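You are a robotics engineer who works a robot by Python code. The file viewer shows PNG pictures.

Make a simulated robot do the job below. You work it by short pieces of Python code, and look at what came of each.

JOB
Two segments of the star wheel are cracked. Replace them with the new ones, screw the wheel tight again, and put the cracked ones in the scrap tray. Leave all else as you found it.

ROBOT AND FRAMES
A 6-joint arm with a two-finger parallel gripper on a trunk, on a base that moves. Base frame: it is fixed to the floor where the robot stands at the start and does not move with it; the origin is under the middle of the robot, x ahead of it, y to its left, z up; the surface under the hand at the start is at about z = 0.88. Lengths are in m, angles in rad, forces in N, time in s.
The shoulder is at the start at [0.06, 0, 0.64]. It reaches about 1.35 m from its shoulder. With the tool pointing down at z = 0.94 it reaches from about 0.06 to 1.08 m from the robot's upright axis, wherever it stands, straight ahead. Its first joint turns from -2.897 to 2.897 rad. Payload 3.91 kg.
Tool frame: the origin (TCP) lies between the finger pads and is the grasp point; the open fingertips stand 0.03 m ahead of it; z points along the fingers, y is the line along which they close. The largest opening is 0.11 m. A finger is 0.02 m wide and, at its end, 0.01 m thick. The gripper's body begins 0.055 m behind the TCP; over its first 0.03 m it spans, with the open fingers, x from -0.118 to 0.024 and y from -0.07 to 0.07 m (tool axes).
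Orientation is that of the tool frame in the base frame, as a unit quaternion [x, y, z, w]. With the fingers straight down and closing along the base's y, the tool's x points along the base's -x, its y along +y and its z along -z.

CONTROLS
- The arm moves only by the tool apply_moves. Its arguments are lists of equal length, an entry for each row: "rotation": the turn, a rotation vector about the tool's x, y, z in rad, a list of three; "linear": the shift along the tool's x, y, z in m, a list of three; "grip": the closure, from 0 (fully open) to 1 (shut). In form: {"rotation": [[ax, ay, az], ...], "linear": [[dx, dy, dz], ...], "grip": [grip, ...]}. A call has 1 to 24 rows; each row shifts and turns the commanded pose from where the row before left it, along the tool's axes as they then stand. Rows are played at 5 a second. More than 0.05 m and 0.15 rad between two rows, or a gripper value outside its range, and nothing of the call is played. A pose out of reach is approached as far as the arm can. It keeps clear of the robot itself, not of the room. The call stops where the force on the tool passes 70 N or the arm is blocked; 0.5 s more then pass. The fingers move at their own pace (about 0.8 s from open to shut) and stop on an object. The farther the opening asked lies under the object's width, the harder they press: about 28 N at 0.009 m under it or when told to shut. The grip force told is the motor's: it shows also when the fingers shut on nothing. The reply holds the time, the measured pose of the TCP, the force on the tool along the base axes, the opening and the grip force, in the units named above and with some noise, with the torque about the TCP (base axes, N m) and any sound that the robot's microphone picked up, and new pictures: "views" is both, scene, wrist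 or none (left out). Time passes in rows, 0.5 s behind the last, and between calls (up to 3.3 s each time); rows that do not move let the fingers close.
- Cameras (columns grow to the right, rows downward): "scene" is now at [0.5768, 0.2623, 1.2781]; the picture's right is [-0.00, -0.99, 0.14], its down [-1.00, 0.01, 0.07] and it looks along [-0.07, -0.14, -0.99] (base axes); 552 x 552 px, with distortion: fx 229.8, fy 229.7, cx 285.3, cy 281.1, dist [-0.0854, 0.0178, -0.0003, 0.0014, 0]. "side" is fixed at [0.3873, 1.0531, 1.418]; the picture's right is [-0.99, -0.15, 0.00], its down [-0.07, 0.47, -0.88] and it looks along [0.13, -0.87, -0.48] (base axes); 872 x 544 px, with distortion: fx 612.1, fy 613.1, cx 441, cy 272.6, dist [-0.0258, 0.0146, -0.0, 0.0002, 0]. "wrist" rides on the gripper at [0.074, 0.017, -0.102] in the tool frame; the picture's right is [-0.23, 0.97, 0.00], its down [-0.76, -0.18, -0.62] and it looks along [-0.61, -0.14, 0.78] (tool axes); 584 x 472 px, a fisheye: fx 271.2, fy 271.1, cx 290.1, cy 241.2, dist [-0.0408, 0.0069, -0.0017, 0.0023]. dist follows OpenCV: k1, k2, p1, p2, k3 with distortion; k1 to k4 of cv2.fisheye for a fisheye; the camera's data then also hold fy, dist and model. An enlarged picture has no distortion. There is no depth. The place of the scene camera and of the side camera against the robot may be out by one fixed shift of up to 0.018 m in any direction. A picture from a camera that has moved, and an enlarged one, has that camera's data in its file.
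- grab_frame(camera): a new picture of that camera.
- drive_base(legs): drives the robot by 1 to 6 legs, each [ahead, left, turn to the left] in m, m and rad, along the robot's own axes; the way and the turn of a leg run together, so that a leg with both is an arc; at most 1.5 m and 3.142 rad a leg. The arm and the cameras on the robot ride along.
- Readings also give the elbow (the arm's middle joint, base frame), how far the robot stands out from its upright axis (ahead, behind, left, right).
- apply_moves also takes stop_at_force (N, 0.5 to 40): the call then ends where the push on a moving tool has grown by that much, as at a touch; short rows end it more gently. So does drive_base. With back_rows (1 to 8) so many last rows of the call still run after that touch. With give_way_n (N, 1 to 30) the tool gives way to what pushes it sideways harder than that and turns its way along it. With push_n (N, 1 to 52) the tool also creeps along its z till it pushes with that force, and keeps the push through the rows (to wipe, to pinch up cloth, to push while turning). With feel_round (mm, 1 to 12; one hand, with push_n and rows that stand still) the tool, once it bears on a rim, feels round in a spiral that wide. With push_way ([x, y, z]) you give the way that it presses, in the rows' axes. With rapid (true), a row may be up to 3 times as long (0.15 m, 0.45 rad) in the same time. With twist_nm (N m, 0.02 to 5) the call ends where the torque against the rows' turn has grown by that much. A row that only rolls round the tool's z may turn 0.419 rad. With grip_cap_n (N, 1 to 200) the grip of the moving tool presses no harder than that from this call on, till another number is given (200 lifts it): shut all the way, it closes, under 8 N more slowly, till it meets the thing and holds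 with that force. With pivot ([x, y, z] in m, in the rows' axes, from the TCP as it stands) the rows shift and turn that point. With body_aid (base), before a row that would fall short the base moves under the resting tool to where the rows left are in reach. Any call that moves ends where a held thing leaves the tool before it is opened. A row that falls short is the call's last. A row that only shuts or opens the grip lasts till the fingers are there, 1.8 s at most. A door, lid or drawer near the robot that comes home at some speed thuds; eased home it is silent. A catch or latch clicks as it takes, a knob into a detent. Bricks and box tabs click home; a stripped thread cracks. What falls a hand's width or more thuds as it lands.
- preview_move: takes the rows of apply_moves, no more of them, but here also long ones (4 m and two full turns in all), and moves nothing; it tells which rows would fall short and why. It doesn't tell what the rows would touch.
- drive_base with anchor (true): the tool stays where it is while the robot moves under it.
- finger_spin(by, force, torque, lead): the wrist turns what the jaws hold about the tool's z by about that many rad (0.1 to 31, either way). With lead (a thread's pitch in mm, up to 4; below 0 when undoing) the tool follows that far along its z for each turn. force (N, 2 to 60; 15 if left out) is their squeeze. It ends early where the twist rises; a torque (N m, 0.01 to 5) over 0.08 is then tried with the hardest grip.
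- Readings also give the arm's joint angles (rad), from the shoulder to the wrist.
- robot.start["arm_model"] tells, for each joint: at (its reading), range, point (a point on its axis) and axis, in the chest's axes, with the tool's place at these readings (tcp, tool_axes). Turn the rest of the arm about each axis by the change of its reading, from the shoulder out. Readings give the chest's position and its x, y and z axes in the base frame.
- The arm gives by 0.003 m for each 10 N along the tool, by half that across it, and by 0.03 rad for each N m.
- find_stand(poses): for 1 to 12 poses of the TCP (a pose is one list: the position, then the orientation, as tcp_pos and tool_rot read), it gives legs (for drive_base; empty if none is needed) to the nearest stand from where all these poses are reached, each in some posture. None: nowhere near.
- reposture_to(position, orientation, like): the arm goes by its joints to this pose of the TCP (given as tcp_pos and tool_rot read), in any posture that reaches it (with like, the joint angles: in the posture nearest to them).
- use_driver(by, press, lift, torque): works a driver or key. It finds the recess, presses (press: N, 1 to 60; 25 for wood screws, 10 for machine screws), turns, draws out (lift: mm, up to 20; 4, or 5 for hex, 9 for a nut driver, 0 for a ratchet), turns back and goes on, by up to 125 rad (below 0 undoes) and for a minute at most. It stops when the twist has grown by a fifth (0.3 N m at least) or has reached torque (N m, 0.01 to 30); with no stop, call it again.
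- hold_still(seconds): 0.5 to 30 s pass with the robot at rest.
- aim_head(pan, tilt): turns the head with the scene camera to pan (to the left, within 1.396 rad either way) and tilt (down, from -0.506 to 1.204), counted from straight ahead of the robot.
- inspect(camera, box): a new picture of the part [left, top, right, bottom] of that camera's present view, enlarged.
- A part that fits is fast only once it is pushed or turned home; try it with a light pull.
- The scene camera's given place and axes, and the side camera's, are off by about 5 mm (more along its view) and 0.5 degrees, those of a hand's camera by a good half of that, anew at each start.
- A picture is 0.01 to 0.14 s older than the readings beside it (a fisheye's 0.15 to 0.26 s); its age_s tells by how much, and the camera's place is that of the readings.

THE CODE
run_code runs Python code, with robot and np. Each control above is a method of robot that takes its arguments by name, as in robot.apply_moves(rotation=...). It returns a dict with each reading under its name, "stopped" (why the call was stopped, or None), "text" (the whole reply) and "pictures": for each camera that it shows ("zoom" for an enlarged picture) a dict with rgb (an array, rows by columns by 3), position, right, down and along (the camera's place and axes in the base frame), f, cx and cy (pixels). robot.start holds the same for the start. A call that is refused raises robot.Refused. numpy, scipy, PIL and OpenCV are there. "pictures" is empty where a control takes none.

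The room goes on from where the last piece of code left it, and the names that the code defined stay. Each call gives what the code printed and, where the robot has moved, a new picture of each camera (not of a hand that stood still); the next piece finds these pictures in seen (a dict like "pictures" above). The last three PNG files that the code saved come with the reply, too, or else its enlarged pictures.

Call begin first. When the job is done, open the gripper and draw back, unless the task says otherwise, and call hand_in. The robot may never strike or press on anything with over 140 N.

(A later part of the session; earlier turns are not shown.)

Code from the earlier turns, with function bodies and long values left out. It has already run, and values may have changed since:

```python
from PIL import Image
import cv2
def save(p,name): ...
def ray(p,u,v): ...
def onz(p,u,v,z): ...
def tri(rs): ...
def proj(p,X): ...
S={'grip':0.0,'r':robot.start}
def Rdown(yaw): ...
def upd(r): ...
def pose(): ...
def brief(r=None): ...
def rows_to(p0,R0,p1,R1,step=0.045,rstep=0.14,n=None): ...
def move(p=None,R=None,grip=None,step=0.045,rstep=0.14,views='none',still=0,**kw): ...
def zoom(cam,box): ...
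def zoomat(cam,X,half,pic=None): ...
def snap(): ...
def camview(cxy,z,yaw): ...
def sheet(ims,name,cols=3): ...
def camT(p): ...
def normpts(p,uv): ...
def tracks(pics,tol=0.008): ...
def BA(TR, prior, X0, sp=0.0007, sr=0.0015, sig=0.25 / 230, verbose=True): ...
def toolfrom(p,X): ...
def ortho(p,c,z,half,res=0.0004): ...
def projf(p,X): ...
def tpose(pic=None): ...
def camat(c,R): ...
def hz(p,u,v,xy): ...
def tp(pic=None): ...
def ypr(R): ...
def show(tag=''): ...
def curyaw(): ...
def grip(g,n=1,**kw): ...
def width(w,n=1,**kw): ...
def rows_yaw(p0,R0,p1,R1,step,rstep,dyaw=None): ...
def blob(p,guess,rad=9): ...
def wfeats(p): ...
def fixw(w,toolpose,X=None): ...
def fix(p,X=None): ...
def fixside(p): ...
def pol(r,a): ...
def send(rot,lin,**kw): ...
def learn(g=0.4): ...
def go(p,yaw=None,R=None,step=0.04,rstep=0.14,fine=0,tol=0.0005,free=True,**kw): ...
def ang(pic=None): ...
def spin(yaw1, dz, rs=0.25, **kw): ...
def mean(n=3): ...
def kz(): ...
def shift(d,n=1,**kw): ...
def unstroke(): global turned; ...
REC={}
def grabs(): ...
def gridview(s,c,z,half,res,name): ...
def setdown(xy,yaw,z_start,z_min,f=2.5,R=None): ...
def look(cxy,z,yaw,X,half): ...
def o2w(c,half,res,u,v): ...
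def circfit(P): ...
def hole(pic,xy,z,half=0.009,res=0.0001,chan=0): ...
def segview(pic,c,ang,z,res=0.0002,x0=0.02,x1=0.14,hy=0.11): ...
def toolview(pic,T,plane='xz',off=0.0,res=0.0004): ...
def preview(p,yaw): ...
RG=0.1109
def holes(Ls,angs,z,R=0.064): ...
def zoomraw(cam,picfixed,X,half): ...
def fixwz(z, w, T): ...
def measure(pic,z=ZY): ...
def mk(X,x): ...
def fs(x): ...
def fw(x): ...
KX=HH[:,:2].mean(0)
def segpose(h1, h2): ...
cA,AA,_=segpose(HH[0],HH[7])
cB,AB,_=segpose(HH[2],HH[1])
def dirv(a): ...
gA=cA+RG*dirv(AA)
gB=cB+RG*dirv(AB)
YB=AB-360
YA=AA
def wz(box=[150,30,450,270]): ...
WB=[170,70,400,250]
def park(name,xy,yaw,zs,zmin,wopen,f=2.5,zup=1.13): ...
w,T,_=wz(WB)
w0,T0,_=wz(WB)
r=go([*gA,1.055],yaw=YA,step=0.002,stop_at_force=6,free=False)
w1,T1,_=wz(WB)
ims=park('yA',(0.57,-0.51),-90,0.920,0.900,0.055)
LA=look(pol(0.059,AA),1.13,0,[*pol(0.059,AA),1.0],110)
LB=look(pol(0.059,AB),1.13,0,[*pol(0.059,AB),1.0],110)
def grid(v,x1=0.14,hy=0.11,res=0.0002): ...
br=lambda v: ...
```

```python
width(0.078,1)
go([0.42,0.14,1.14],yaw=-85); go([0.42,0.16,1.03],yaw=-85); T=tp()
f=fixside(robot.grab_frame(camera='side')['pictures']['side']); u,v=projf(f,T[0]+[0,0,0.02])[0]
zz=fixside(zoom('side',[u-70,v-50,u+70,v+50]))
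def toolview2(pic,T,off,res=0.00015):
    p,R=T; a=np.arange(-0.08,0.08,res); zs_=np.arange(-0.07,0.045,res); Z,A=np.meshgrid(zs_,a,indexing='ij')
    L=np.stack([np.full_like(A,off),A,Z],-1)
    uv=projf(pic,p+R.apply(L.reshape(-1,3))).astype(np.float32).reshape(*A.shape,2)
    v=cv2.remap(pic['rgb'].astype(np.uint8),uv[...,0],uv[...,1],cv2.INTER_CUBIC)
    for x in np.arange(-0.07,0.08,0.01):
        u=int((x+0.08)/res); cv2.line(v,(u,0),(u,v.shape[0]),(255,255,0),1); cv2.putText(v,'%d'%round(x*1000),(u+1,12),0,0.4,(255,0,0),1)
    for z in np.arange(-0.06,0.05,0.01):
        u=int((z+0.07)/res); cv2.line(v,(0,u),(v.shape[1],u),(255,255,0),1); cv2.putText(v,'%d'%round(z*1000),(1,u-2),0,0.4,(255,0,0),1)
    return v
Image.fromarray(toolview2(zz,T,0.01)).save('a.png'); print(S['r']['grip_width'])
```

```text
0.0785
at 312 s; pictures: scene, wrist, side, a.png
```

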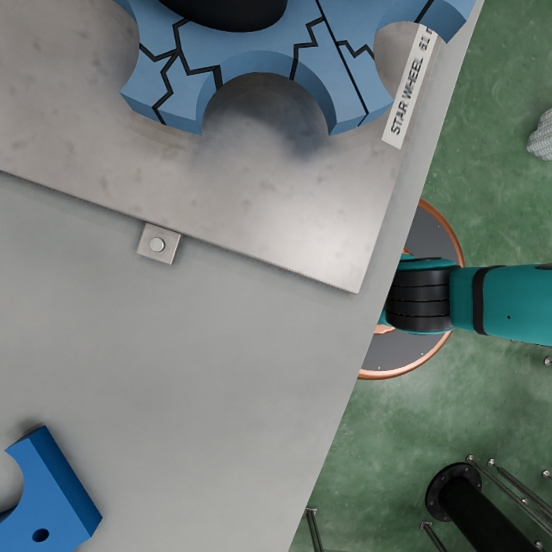

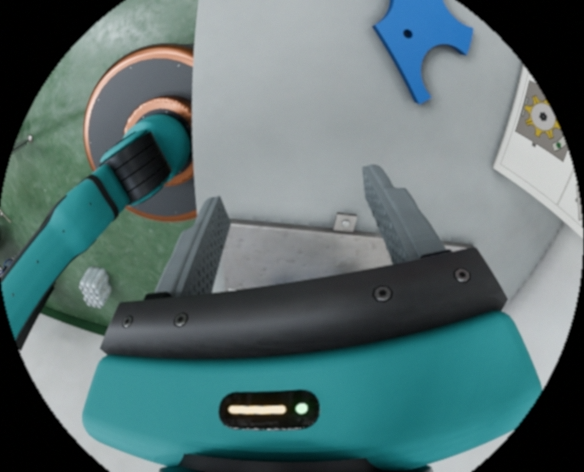

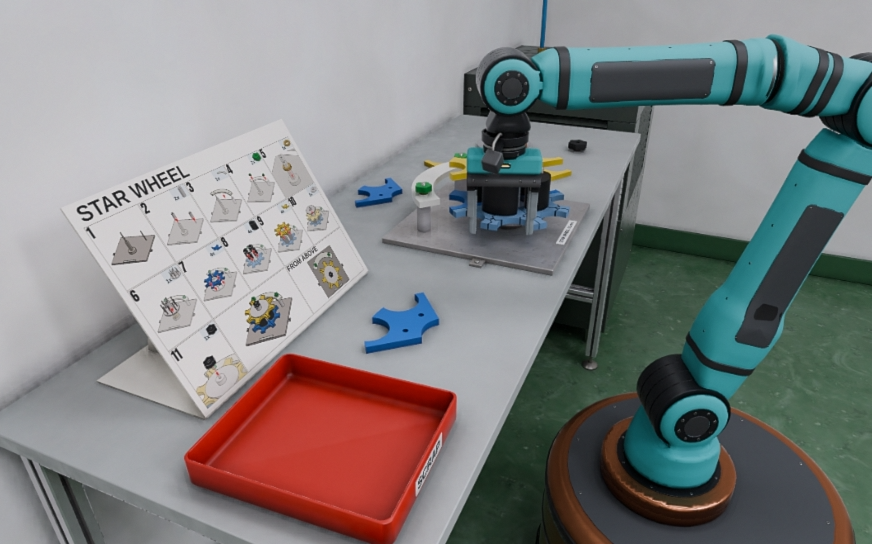

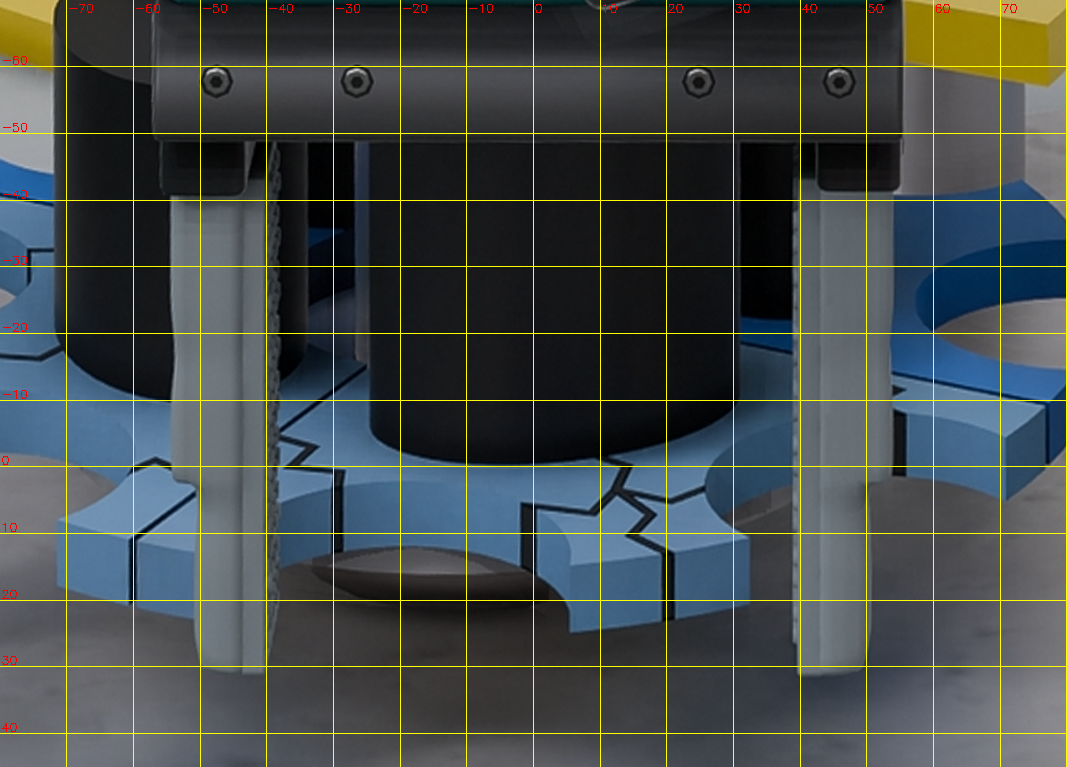

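```python
RS=0.0645; ZS=1.014
sA=cA+RS*dirv(AA); sB=cB+RS*dirv(AB)
go([0.42,0.16,1.13],yaw=-85); go([*sA,1.13],yaw=YA); go([*sA,1.05],yaw=YA,fine=3); show()
r=go([*sA,ZS],yaw=YA,step=0.003,stop_at_force=4,fine=2,tol=0.0007); show()
WS2=[170,110,400,290]
w,T,_=wz(WS2); w['rgb']=br(w['rgb']); save(w,'a.png')
```

```text
p [ 0.4353 -0.0617  1.0503] rpy [-0.03 -0.01 76.34] F [-0.3, -0.9, -0.2] T [0.04, 0.02, 0.02] w 0.0785 gf 0.0  
 p [ 0.4354 -0.0613  1.0134] rpy [ 0.01 -0.   75.83] F [-0.2, 0.9, -0.8] T [0.02, 0.0, 0.01] w 0.0785 gf 0.1
at 325 s; pictures: scene, wrist, side, a.png
```

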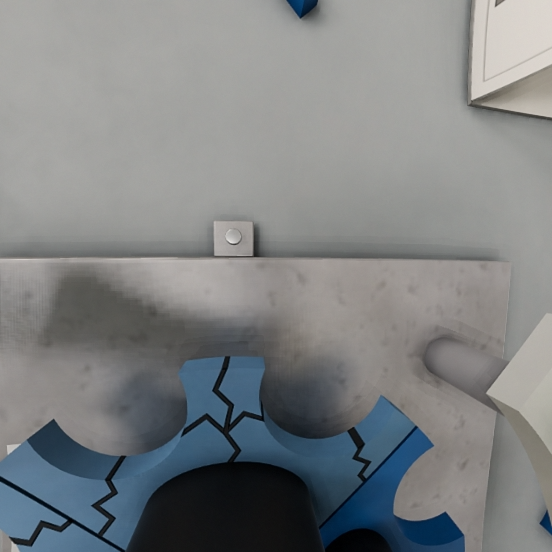

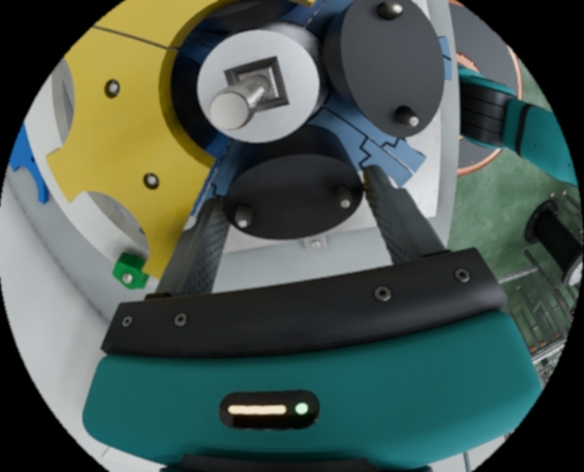

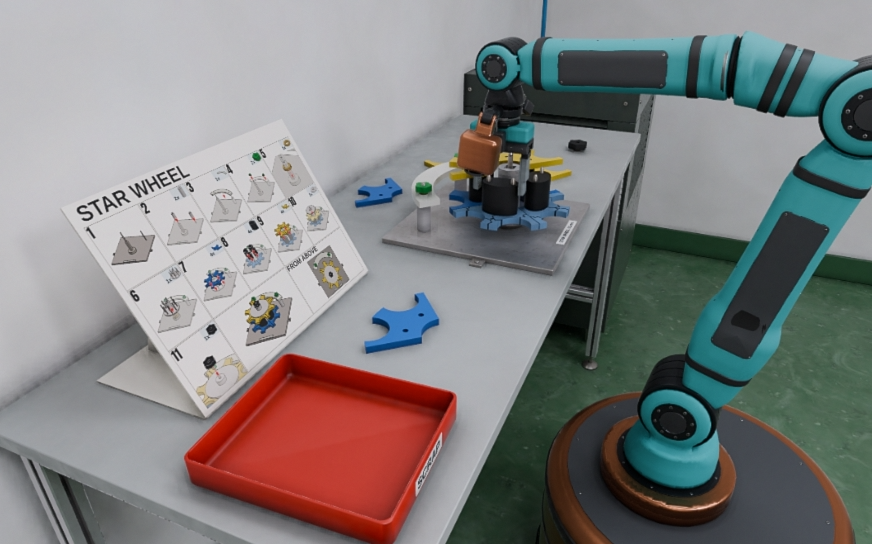

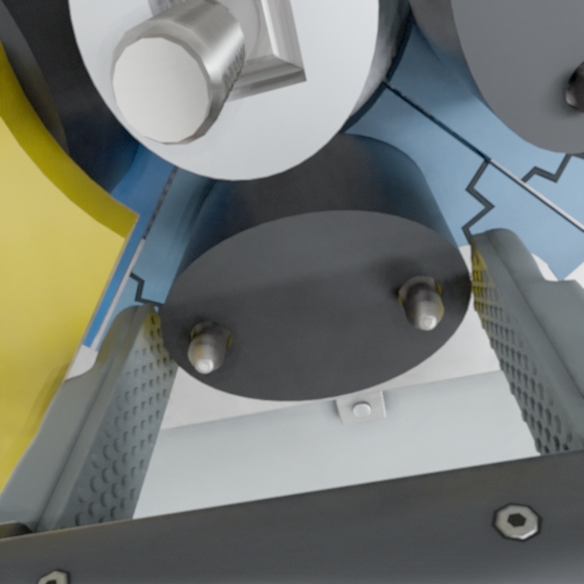

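```python
grip(1.0,2); show(); print(mean())
w0,T0,_=wz(WS2); REC['sA0']=(w0,T0)
def liftslow(xy,yaw,zs,step=0.002,f=7):
    for z in zs:
        r=go([*xy,z],yaw=yaw,step=step,stop_at_force=f,free=False); show()
        if r['stopped']: return False
    return True
ok=liftslow(sA,YA,[1.022,1.045,1.07,1.10])
print(mean())
w1,T1,_=wz(WS2); REC['sA1']=(w1,T1)
sheet([br(w0['rgb']),br(w1['rgb'])],'a.png',2)
save(zoom('side',[440,100,580,230]),'b.png')
```

```text
p [ 0.4353 -0.0611  1.0134] rpy [ 0.03  0.01 76.08] F [0.0, 0.1, 0.4] T [-0.02, -0.01, 0.01] w 0.0712 gf 27.9  
[ 0.04 -0.17  0.04]
 p [ 0.4345 -0.0608  1.022 ] rpy [ 0.09 -0.01 76.07] F [-0.5, -0.6, -1.2] T [-0.01, -0.02, -0.02] w 0.0712 gf 28.1  
 p [ 0.4344 -0.0615  1.0446] rpy [ 0.11 -0.02 76.06] F [0.2, -0.4, -2.1] T [-0.02, 0.02, -0.03] w 0.0712 gf 27.9  
 p [ 0.4343 -0.0604  1.069 ] rpy [ 0.09 -0.02 76.07] F [-0.3, 0.3, -1.8] T [0.04, -0.02, 0.03] w 0.0712 gf 27.6  
 p [ 0.434  -0.0616  1.0995] rpy [ 0.1  -0.02 76.06] F [0.5, 0.2, -2.6] T [0.03, 0.0, 0.01] w 0.0712 gf 28.1  
[ 0.13 -0.14 -2.24]
at 339 s; pictures: scene, wrist, side, a.png, b.png
```

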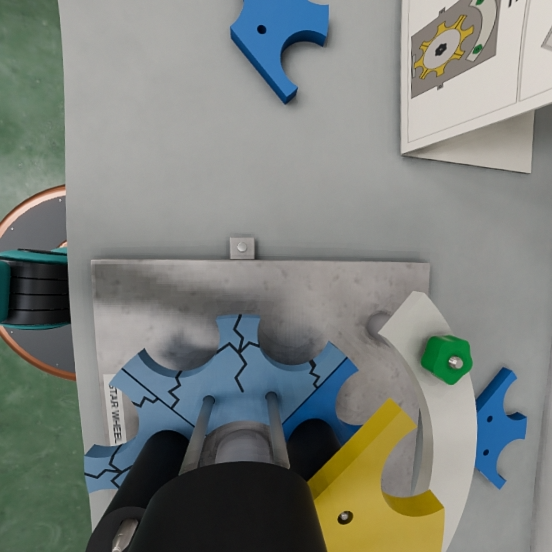

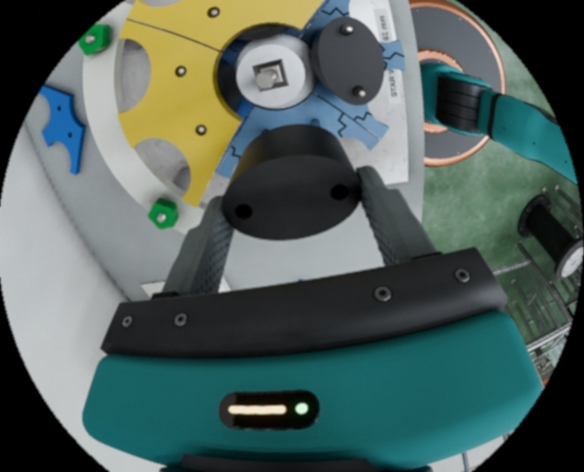

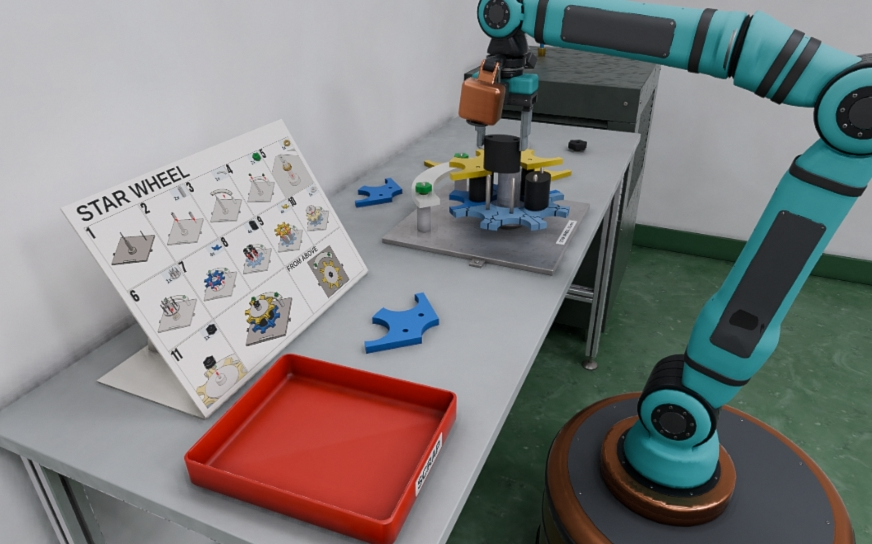

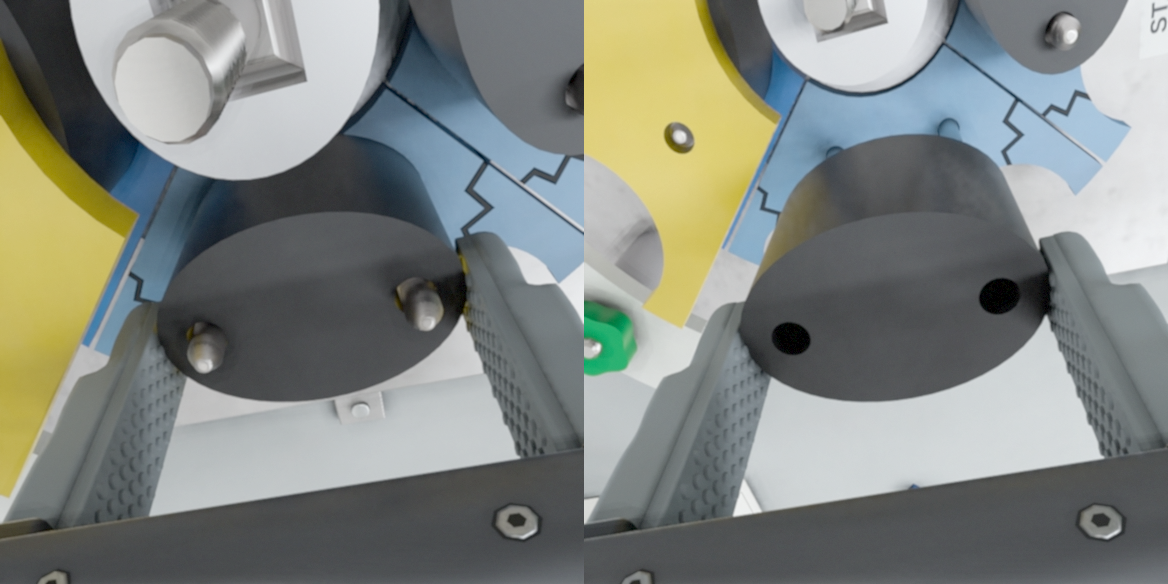

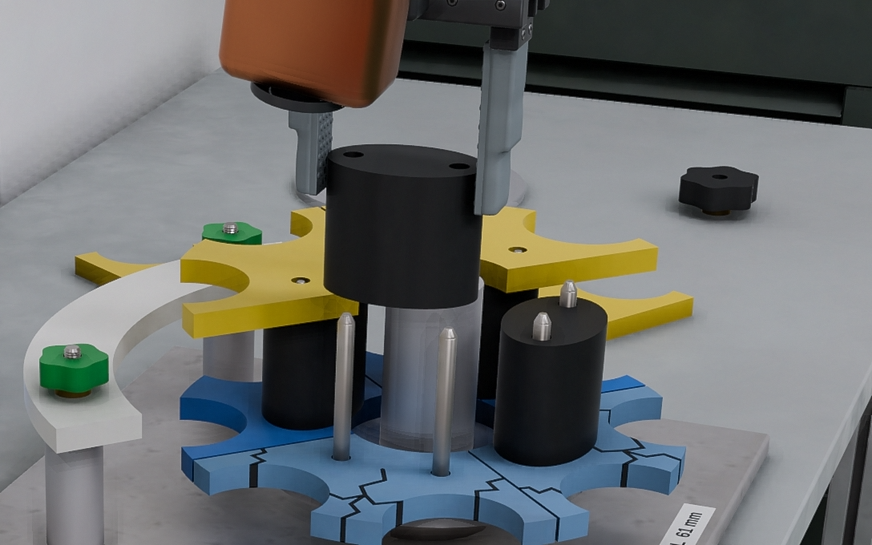

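```python
def park(name,xy,yaw,zs,zmin,wopen,f=2.5,zup=1.13,box=None):
    box=box or WB
    p=S['cmd'][0]; go([p[0],p[1],zup]); go([*xy,zup],yaw=yaw,step=0.03,rstep=0.12)
    setdown(xy,yaw,zs,zmin,f)
    assert S['r']['stopped']
    w=wz(box); REC[name+'_down']=w[:2]; REC[name+'_at']=w[1]
    width(S['r']['grip_width']+0.005,1); width(wopen,1)
    w2=wz(box); REC[name+'_rel']=w2[:2]
    p=S['cmd'][0]; go([p[0],p[1],p[2]+0.05],step=0.0125); go([p[0],p[1],zup])
    return w[0]['rgb'],w2[0]['rgb']
ims=park('sA',(0.44,0.17),YA,0.965,0.945,0.09,zup=1.15,box=WS2)
width(0.078,1)
go([*sB,1.14],yaw=-60); go([*sB,1.13],yaw=YB); go([*sB,1.05],yaw=YB,fine=3); show()
r=go([*sB,ZS],yaw=YB,step=0.003,stop_at_force=4,fine=2,tol=0.0007); show()
assert not r['stopped']
grip(1.0,2); show()
w0,T0,_=wz(WS2); REC['sB0']=(w0,T0)
ok=liftslow(sB,YB,[1.022,1.045,1.07,1.10])
w1,T1,_=wz(WS2); REC['sB1']=(w1,T1)
sheet([br(ims[0]),br(ims[1]),br(w0['rgb']),br(w1['rgb'])],'a.png',2)
```

```text
down p [0.4403 0.1702 0.9537] rpy [ 0.1   0.01 76.07] F [0.9, 0.2, -2.6] T [-0.02, -0.01, -0.02] w 0.0712 gf 27.8 stopped in row 11: the force on the tool changed by as much as was asked; the commanded pose now lies on the row's line, as far along as the tool got 
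 p [ 0.3559 -0.1077  1.0496] rpy [  0.04   0.36 166.17] F [0.3, -0.2, 0.3] T [0.02, 0.0, -0.02] w 0.0784 gf 0.1  
 p [ 0.3564 -0.1078  1.014 ] rpy [  0.06  -0.21 166.17] F [-0.4, 0.4, 0.0] T [-0.01, 0.0, -0.01] w 0.0784 gf 0.1  
 p [ 0.3565 -0.1076  1.0139] rpy [  0.11  -0.26 165.86] F [-0.6, -0.7, -0.3] T [0.0, -0.04, -0.02] w 0.0712 gf 28.2  
 p [ 0.3562 -0.108   1.0216] rpy [  0.1   -0.01 165.91] F [-0.5, 0.5, -3.2] T [0.03, 0.03, 0.06] w 0.0712 gf 27.4  
 p [ 0.3558 -0.1075  1.0442] rpy [  0.1    0.11 165.9 ] F [0.3, 0.6, -1.7] T [0.0, 0.02, -0.04] w 0.0712 gf 28.2  
 p [ 0.3559 -0.1083  1.0691] rpy [  0.08   0.11 165.9 ] F [0.5, 0.1, -2.3] T [-0.01, 0.02, -0.02] w 0.0712 gf 27.6  
 p [ 0.3561 -0.1085  1.0986] rpy [  0.11   0.12 165.9 ] F [0.3, -0.2, -2.8] T [-0.05, 0.03, 0.03] w 0.0712 gf 27.6
at 379 s; pictures: scene, wrist, side, a.png
```

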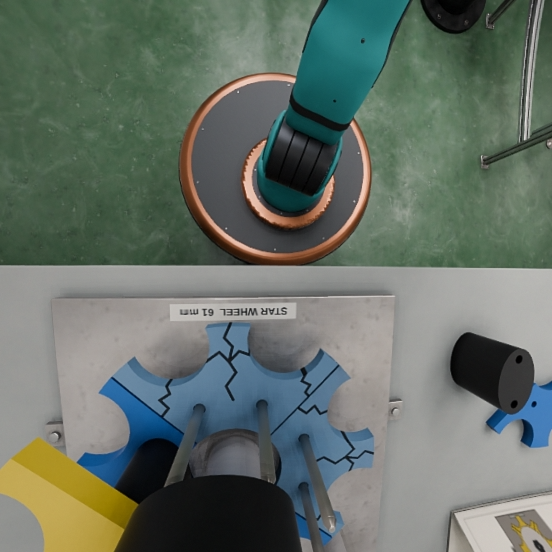

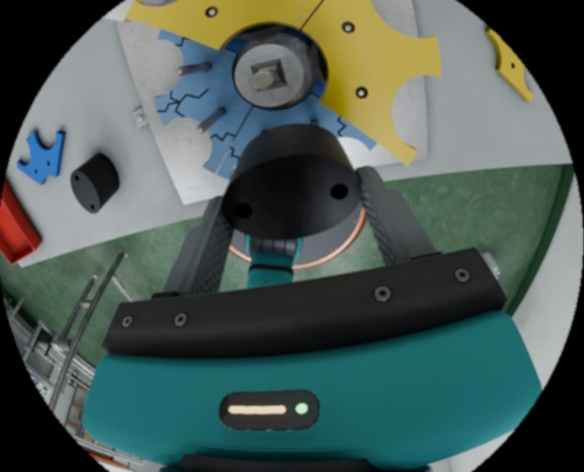

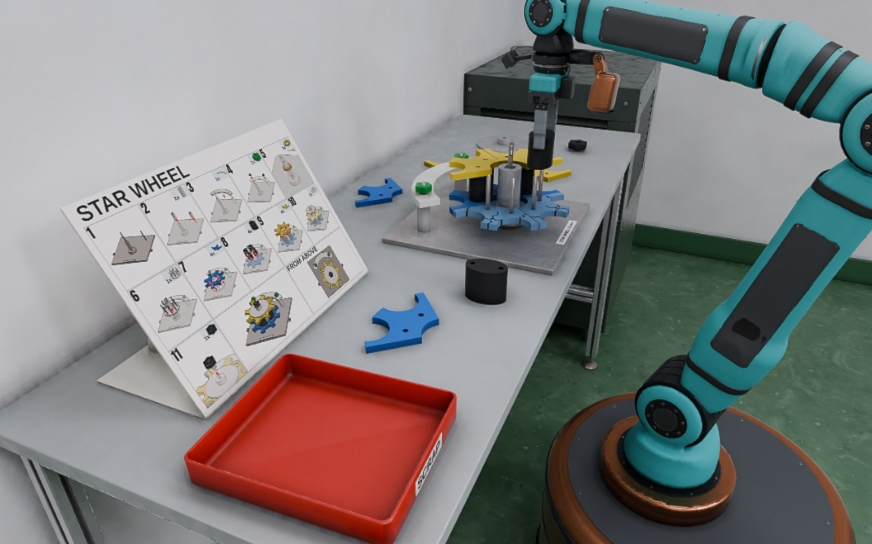

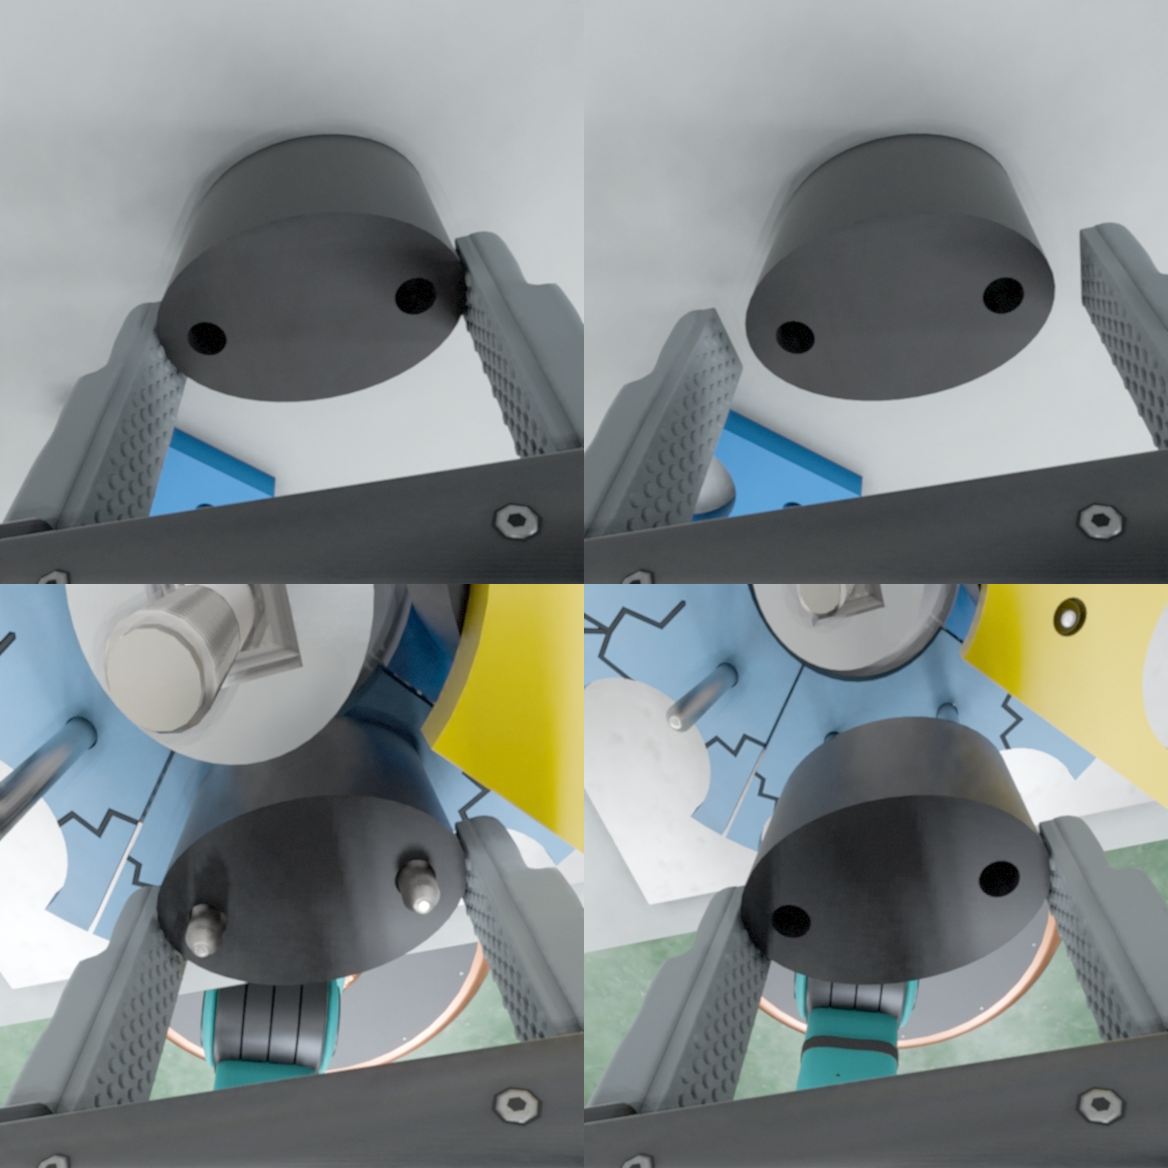

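```python
go([*sB,1.15]); go([*sB,1.15],yaw=-104,rstep=0.12)
ims=park('sB',(0.44,0.31),-104,0.963,0.945,0.09,zup=1.15,box=WS2)
go([0.42,0.35,1.15],yaw=0)
Lt=look((0.56,0.46),1.15,0,[0.57,0.52,0.89],200)
gridview(Lt['s'],(0.58,0.45),0.884,0.3,0.0006,'a.png')
N1a=look((0.55,0.27),1.07,0,[0.56,0.27,0.892],130)
N1b=look((0.55,0.19),1.09,-30,[0.56,0.27,0.892],130)
sheet([N1a['z']['rgb'],N1b['z']['rgb']],'b.png',2)
```

```text
down p [0.4398 0.3121 0.9539] rpy [   0.16    0.11 -104.11] F [-0.2, 0.3, -1.3] T [-0.05, -0.01, 0.01] w 0.0712 gf 27.7 stopped in row 9: the force on the tool changed by as much as was asked; the commanded pose now lies on the row's line, as far along as the tool got
at 406 s; pictures: scene, wrist, side, a.png, b.png
```

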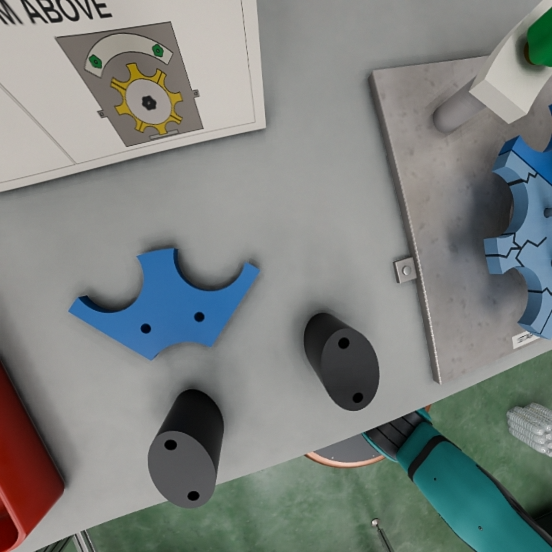

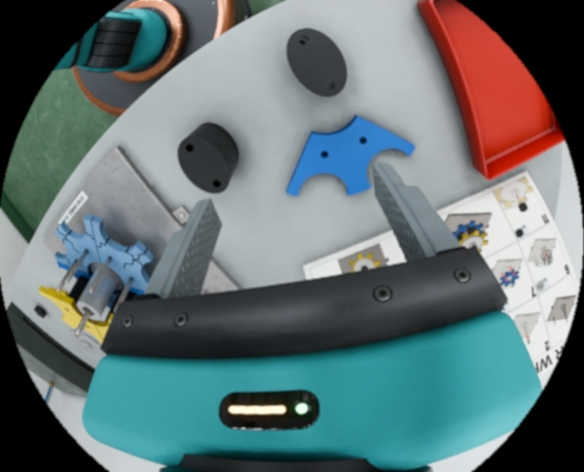

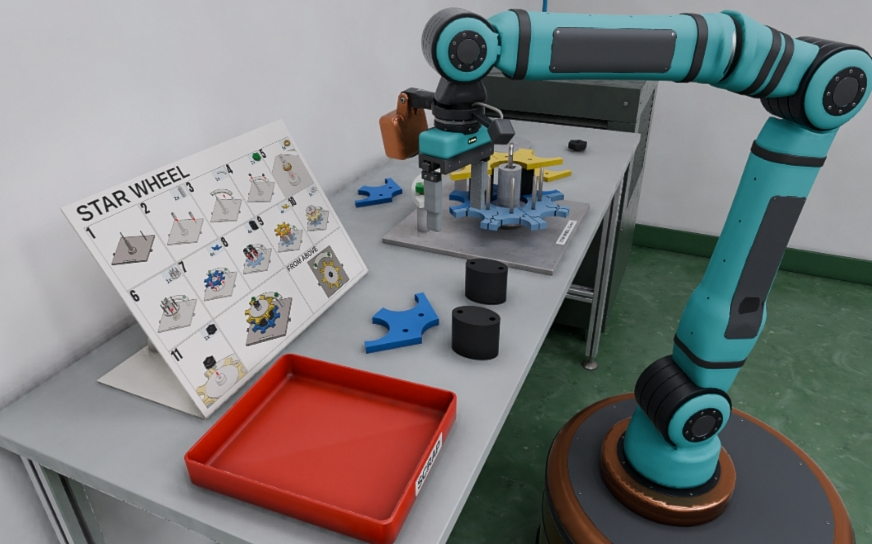

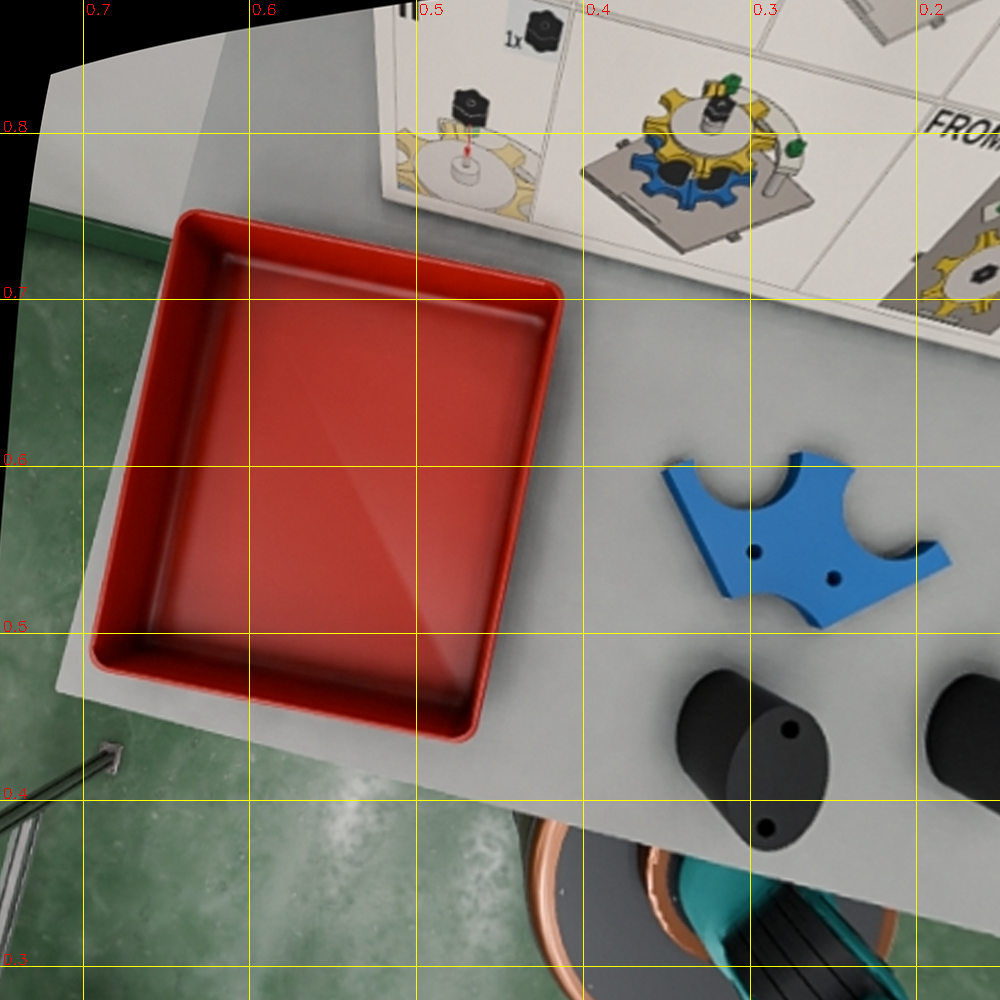

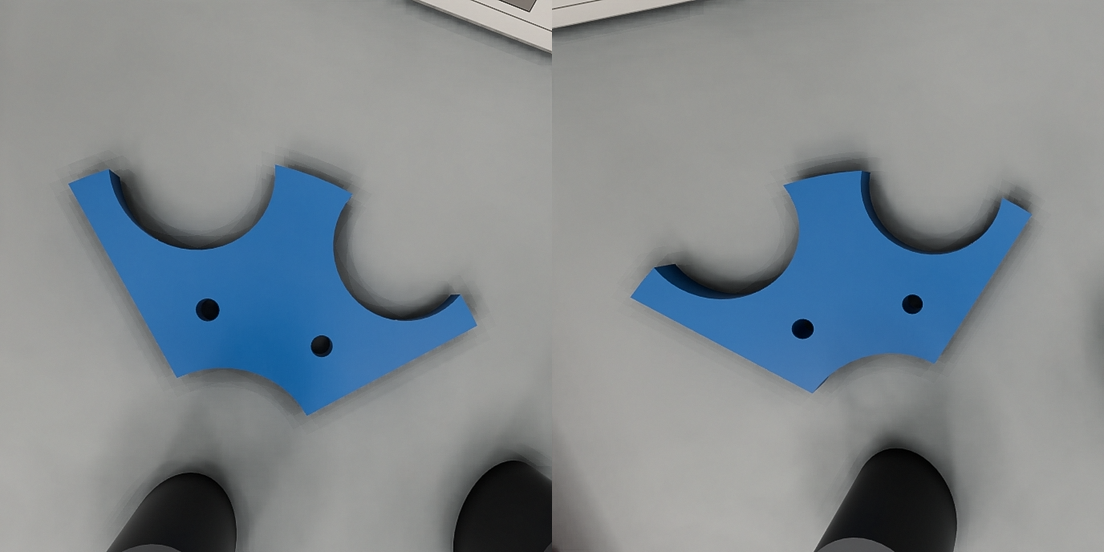

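```python
ZB=0.9585
p=S['cmd'][0]; go([p[0],p[1],1.14]); width(0.055,1)
go([*gB,1.14],yaw=-60); go([*gB,1.13],yaw=YB); go([*gB,1.03],yaw=YB,fine=2); show()
r=go([*gB,0.985],yaw=YB,step=0.005,stop_at_force=4,fine=2); show()
a=zoom('side',[470,100,620,240])
r=go([*gB,0.968],yaw=YB,step=0.003,stop_at_force=4); show()
b=zoom('side',[470,100,620,240])
sheet([a['rgb'],b['rgb']],'a.png',2)
```

```text
p [ 0.3114 -0.0973  1.03  ] rpy [ -0.14  -0.07 165.94] F [0.2, 0.6, 0.0] T [0.01, 0.02, 0.02] w 0.0552 gf 0.0  
 p [ 0.3112 -0.0964  0.9849] rpy [ -0.18   0.17 166.29] F [-0.2, -0.5, -0.6] T [0.0, 0.04, 0.04] w 0.0552 gf 0.0  
 p [ 0.3106 -0.0967  0.9686] rpy [  0.33   0.14 166.29] F [-0.2, -0.9, 0.4] T [-0.02, -0.02, 0.01] w 0.0552 gf 0.1
at 422 s; pictures: scene, wrist, side, a.png
```

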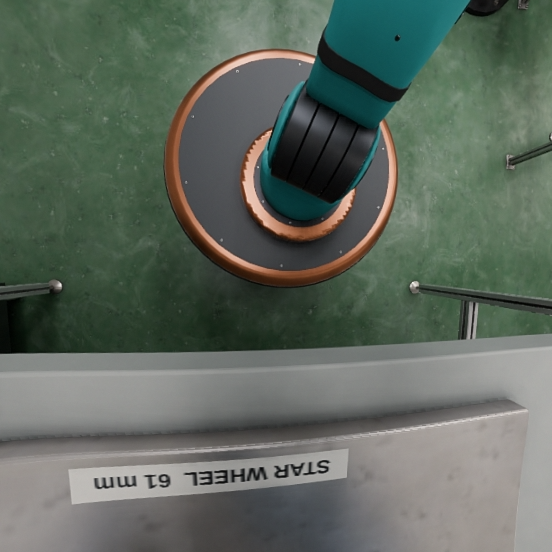

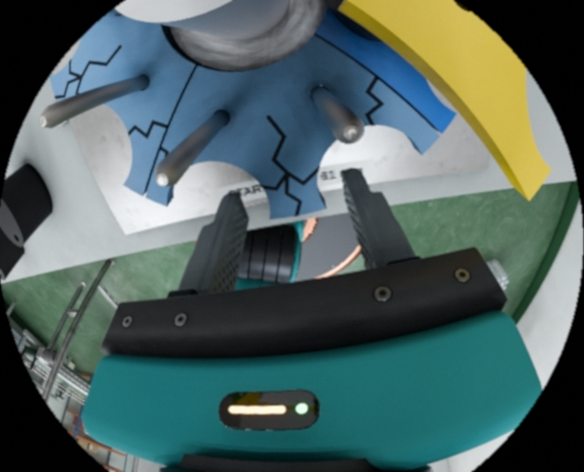

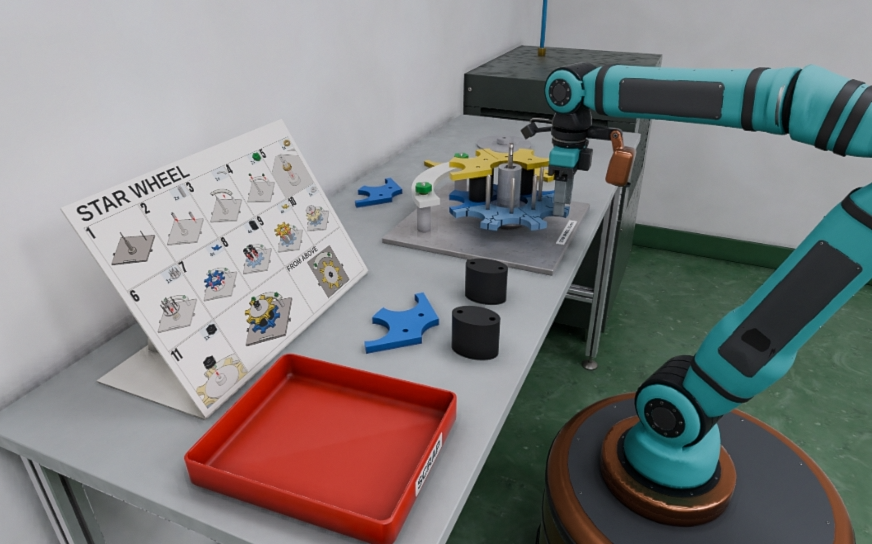

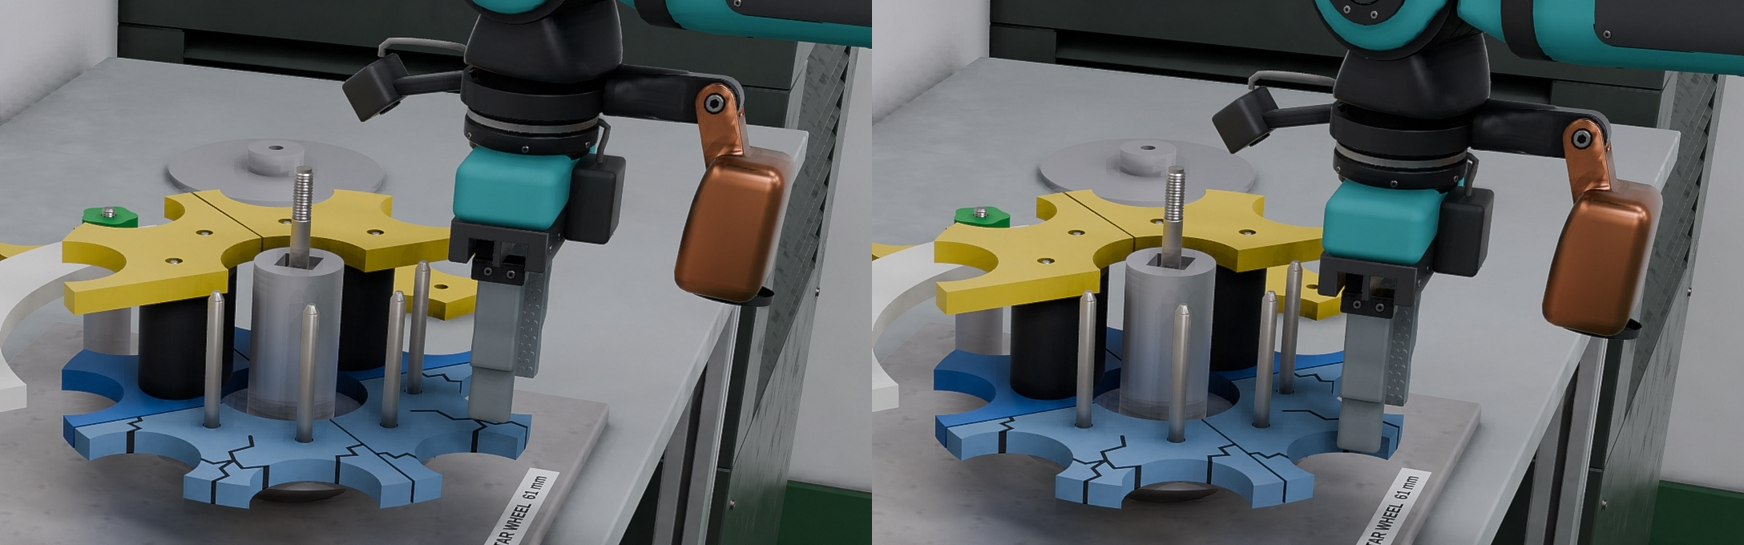

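```python
r=go([*gB,ZB],yaw=YB,step=0.003,stop_at_force=4,fine=3,tol=0.0006); show()
assert not r['stopped']
width(0.037,1); grip(1.0,2); show()
w0,T0,_=wz(WB); REC['bB0']=(w0,T0)
bias=0.0003*dirv(AB)+0.0002*dirv(AB-90)
ok=liftslow(gB+bias,YB,[0.965,0.985,1.012,1.03,1.06],f=5)
w1,T1,_=wz(WB); REC['bB1']=(w1,T1)
sheet([w0['rgb'],w1['rgb']],'a.png',2)
```

```text
p [ 0.3114 -0.0965  0.9589] rpy [ -0.11   0.07 165.8 ] F [0.4, 0.7, 0.3] T [0.04, -0.05, 0.03] w 0.0552 gf 0.1  
 p [ 0.3112 -0.0966  0.9585] rpy [ -0.07  -0.06 165.81] F [-0.4, 0.1, -0.2] T [0.02, 0.03, -0.02] w 0.0324 gf 27.7  
 p [ 0.311  -0.0966  0.9644] rpy [  0.01  -0.18 166.06] F [1.6, -0.5, -1.7] T [-0.02, 0.04, -0.06] w 0.0324 gf 27.8  
 p [ 0.3106 -0.0971  0.9836] rpy [ -0.    -0.2  166.01] F [1.5, -0.1, -1.9] T [0.03, 0.03, -0.03] w 0.0324 gf 28.0  
 p [ 0.3113 -0.0965  1.0117] rpy [ -0.01  -0.22 166.05] F [0.4, 0.0, -0.7] T [-0.01, 0.03, -0.01] w 0.0324 gf 27.6  
 p [ 0.3107 -0.0969  1.0291] rpy [ -0.01  -0.21 166.05] F [1.3, -0.1, -1.4] T [0.02, 0.01, -0.01] w 0.0324 gf 28.4  
 p [ 0.3105 -0.0967  1.059 ] rpy [ -0.02  -0.2  166.06] F [-0.3, -0.4, -0.6] T [0.02, 0.03, -0.01] w 0.0324 gf 28.1
at 440 s; pictures: scene, wrist, side, a.png
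```

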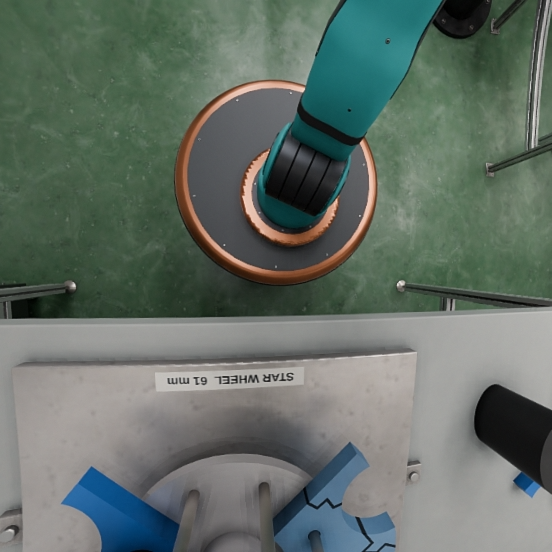

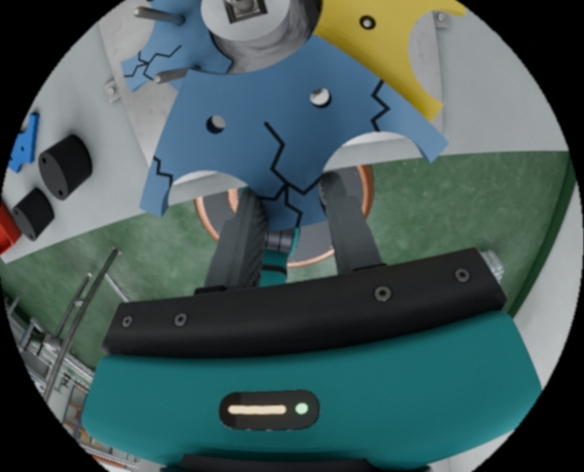

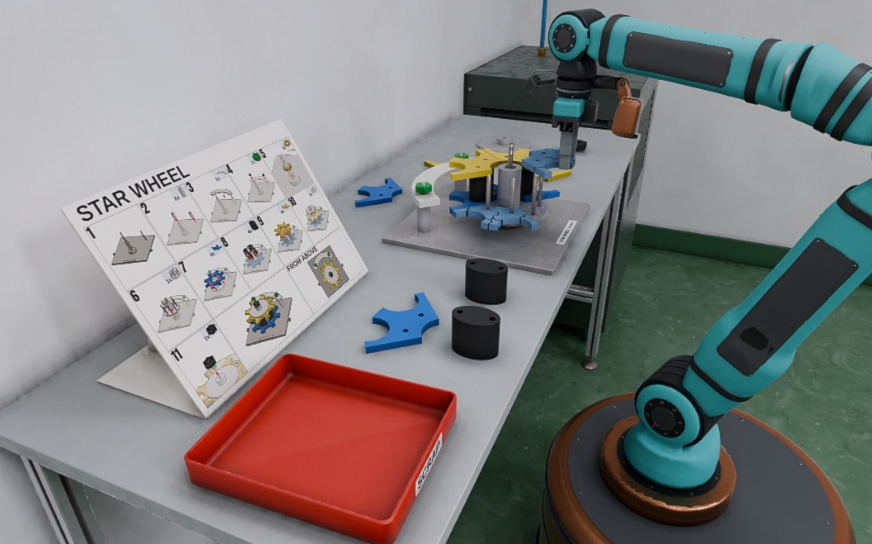

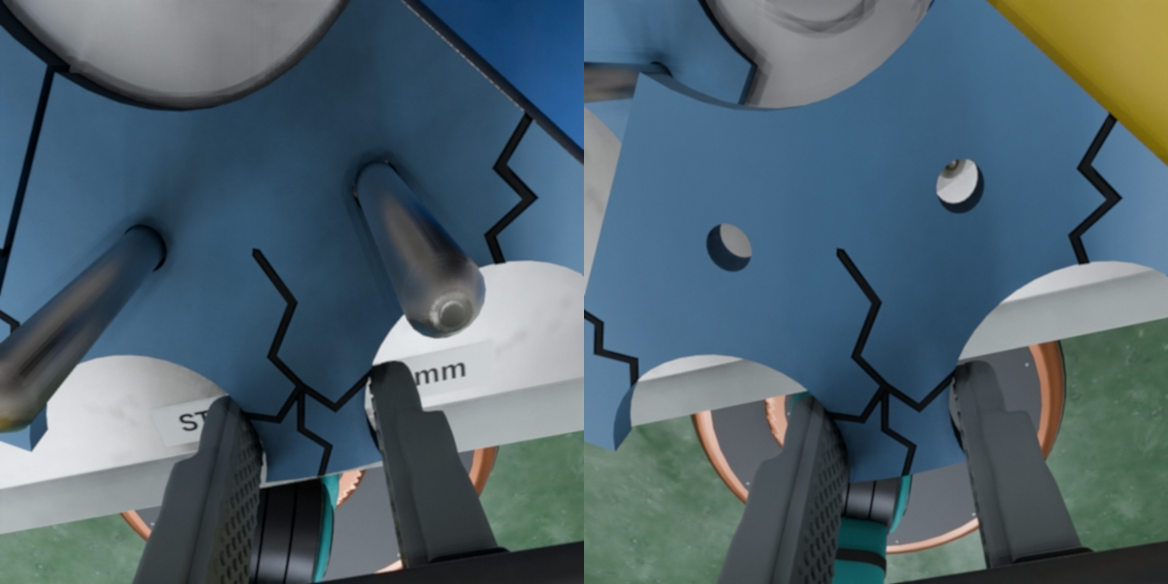

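```python
TC=np.array([0.5905,0.5415]); tfar=TC+0.022*dirv(-11); tnear=TC-0.091*dirv(-11)
go([*gB,1.13]); go([0.34,0.0,1.13],yaw=-20,rstep=0.12); go([0.50,0.52,1.13],yaw=100,step=0.035); go([*tfar,1.10],yaw=169,step=0.03); go([*tfar,0.975],yaw=169,fine=1); show()
g=grabs(); T=tp(g['scene']); w=fixw(g['wrist'],T)
def segoutline():
    pts=[]
    for a in np.linspace(-44.5,44.5,90):
        r=0.125
        for c in (-22.5,22.5):
            d=np.radians(a-c); q=0.0318**2-(0.1201*np.sin(d))**2
            if q>0: r=min(r,0.1201*np.cos(d)-np.sqrt(q))
        pts.append(r*dirv(a))
    pts+=[0.04*dirv(a) for a in np.linspace(44.5,-44.5,15)]
    return np.array(pts)
SO=segoutline()
def segworld(tcp,yaw,z):
    e=dirv(yaw); t=dirv(yaw+90); P2=np.array(tcp[:2])+np.outer(SO[:,0]-RG,e)+np.outer(SO[:,1],t); return np.c_[P2,np.full(len(P2),z)]
def drawpoly(pic,Ps,col=(0,255,0),im=None):
    im=pic['rgb'].astype(np.uint8).copy() if im is None else im
    for Pq in Ps: cv2.polylines(im,[np.round(projf(pic,Pq)).astype(np.int32)],True,col,1)
    return im
Image.fromarray(cv2.resize(drawpoly(Lt['s'],[segworld(tfar,169,0.883),segworld(tnear,169,0.883)]),None,fx=2,fy=2)).save('a.png')
```

```text
p [0.6108 0.5382 0.9749] rpy [ -0.13   0.17 168.97] F [-0.2, 0.8, -0.2] T [0.01, 0.04, 0.0] w 0.0324 gf 28.2
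at 456 s; pictures: scene, wrist, side, a.png
```

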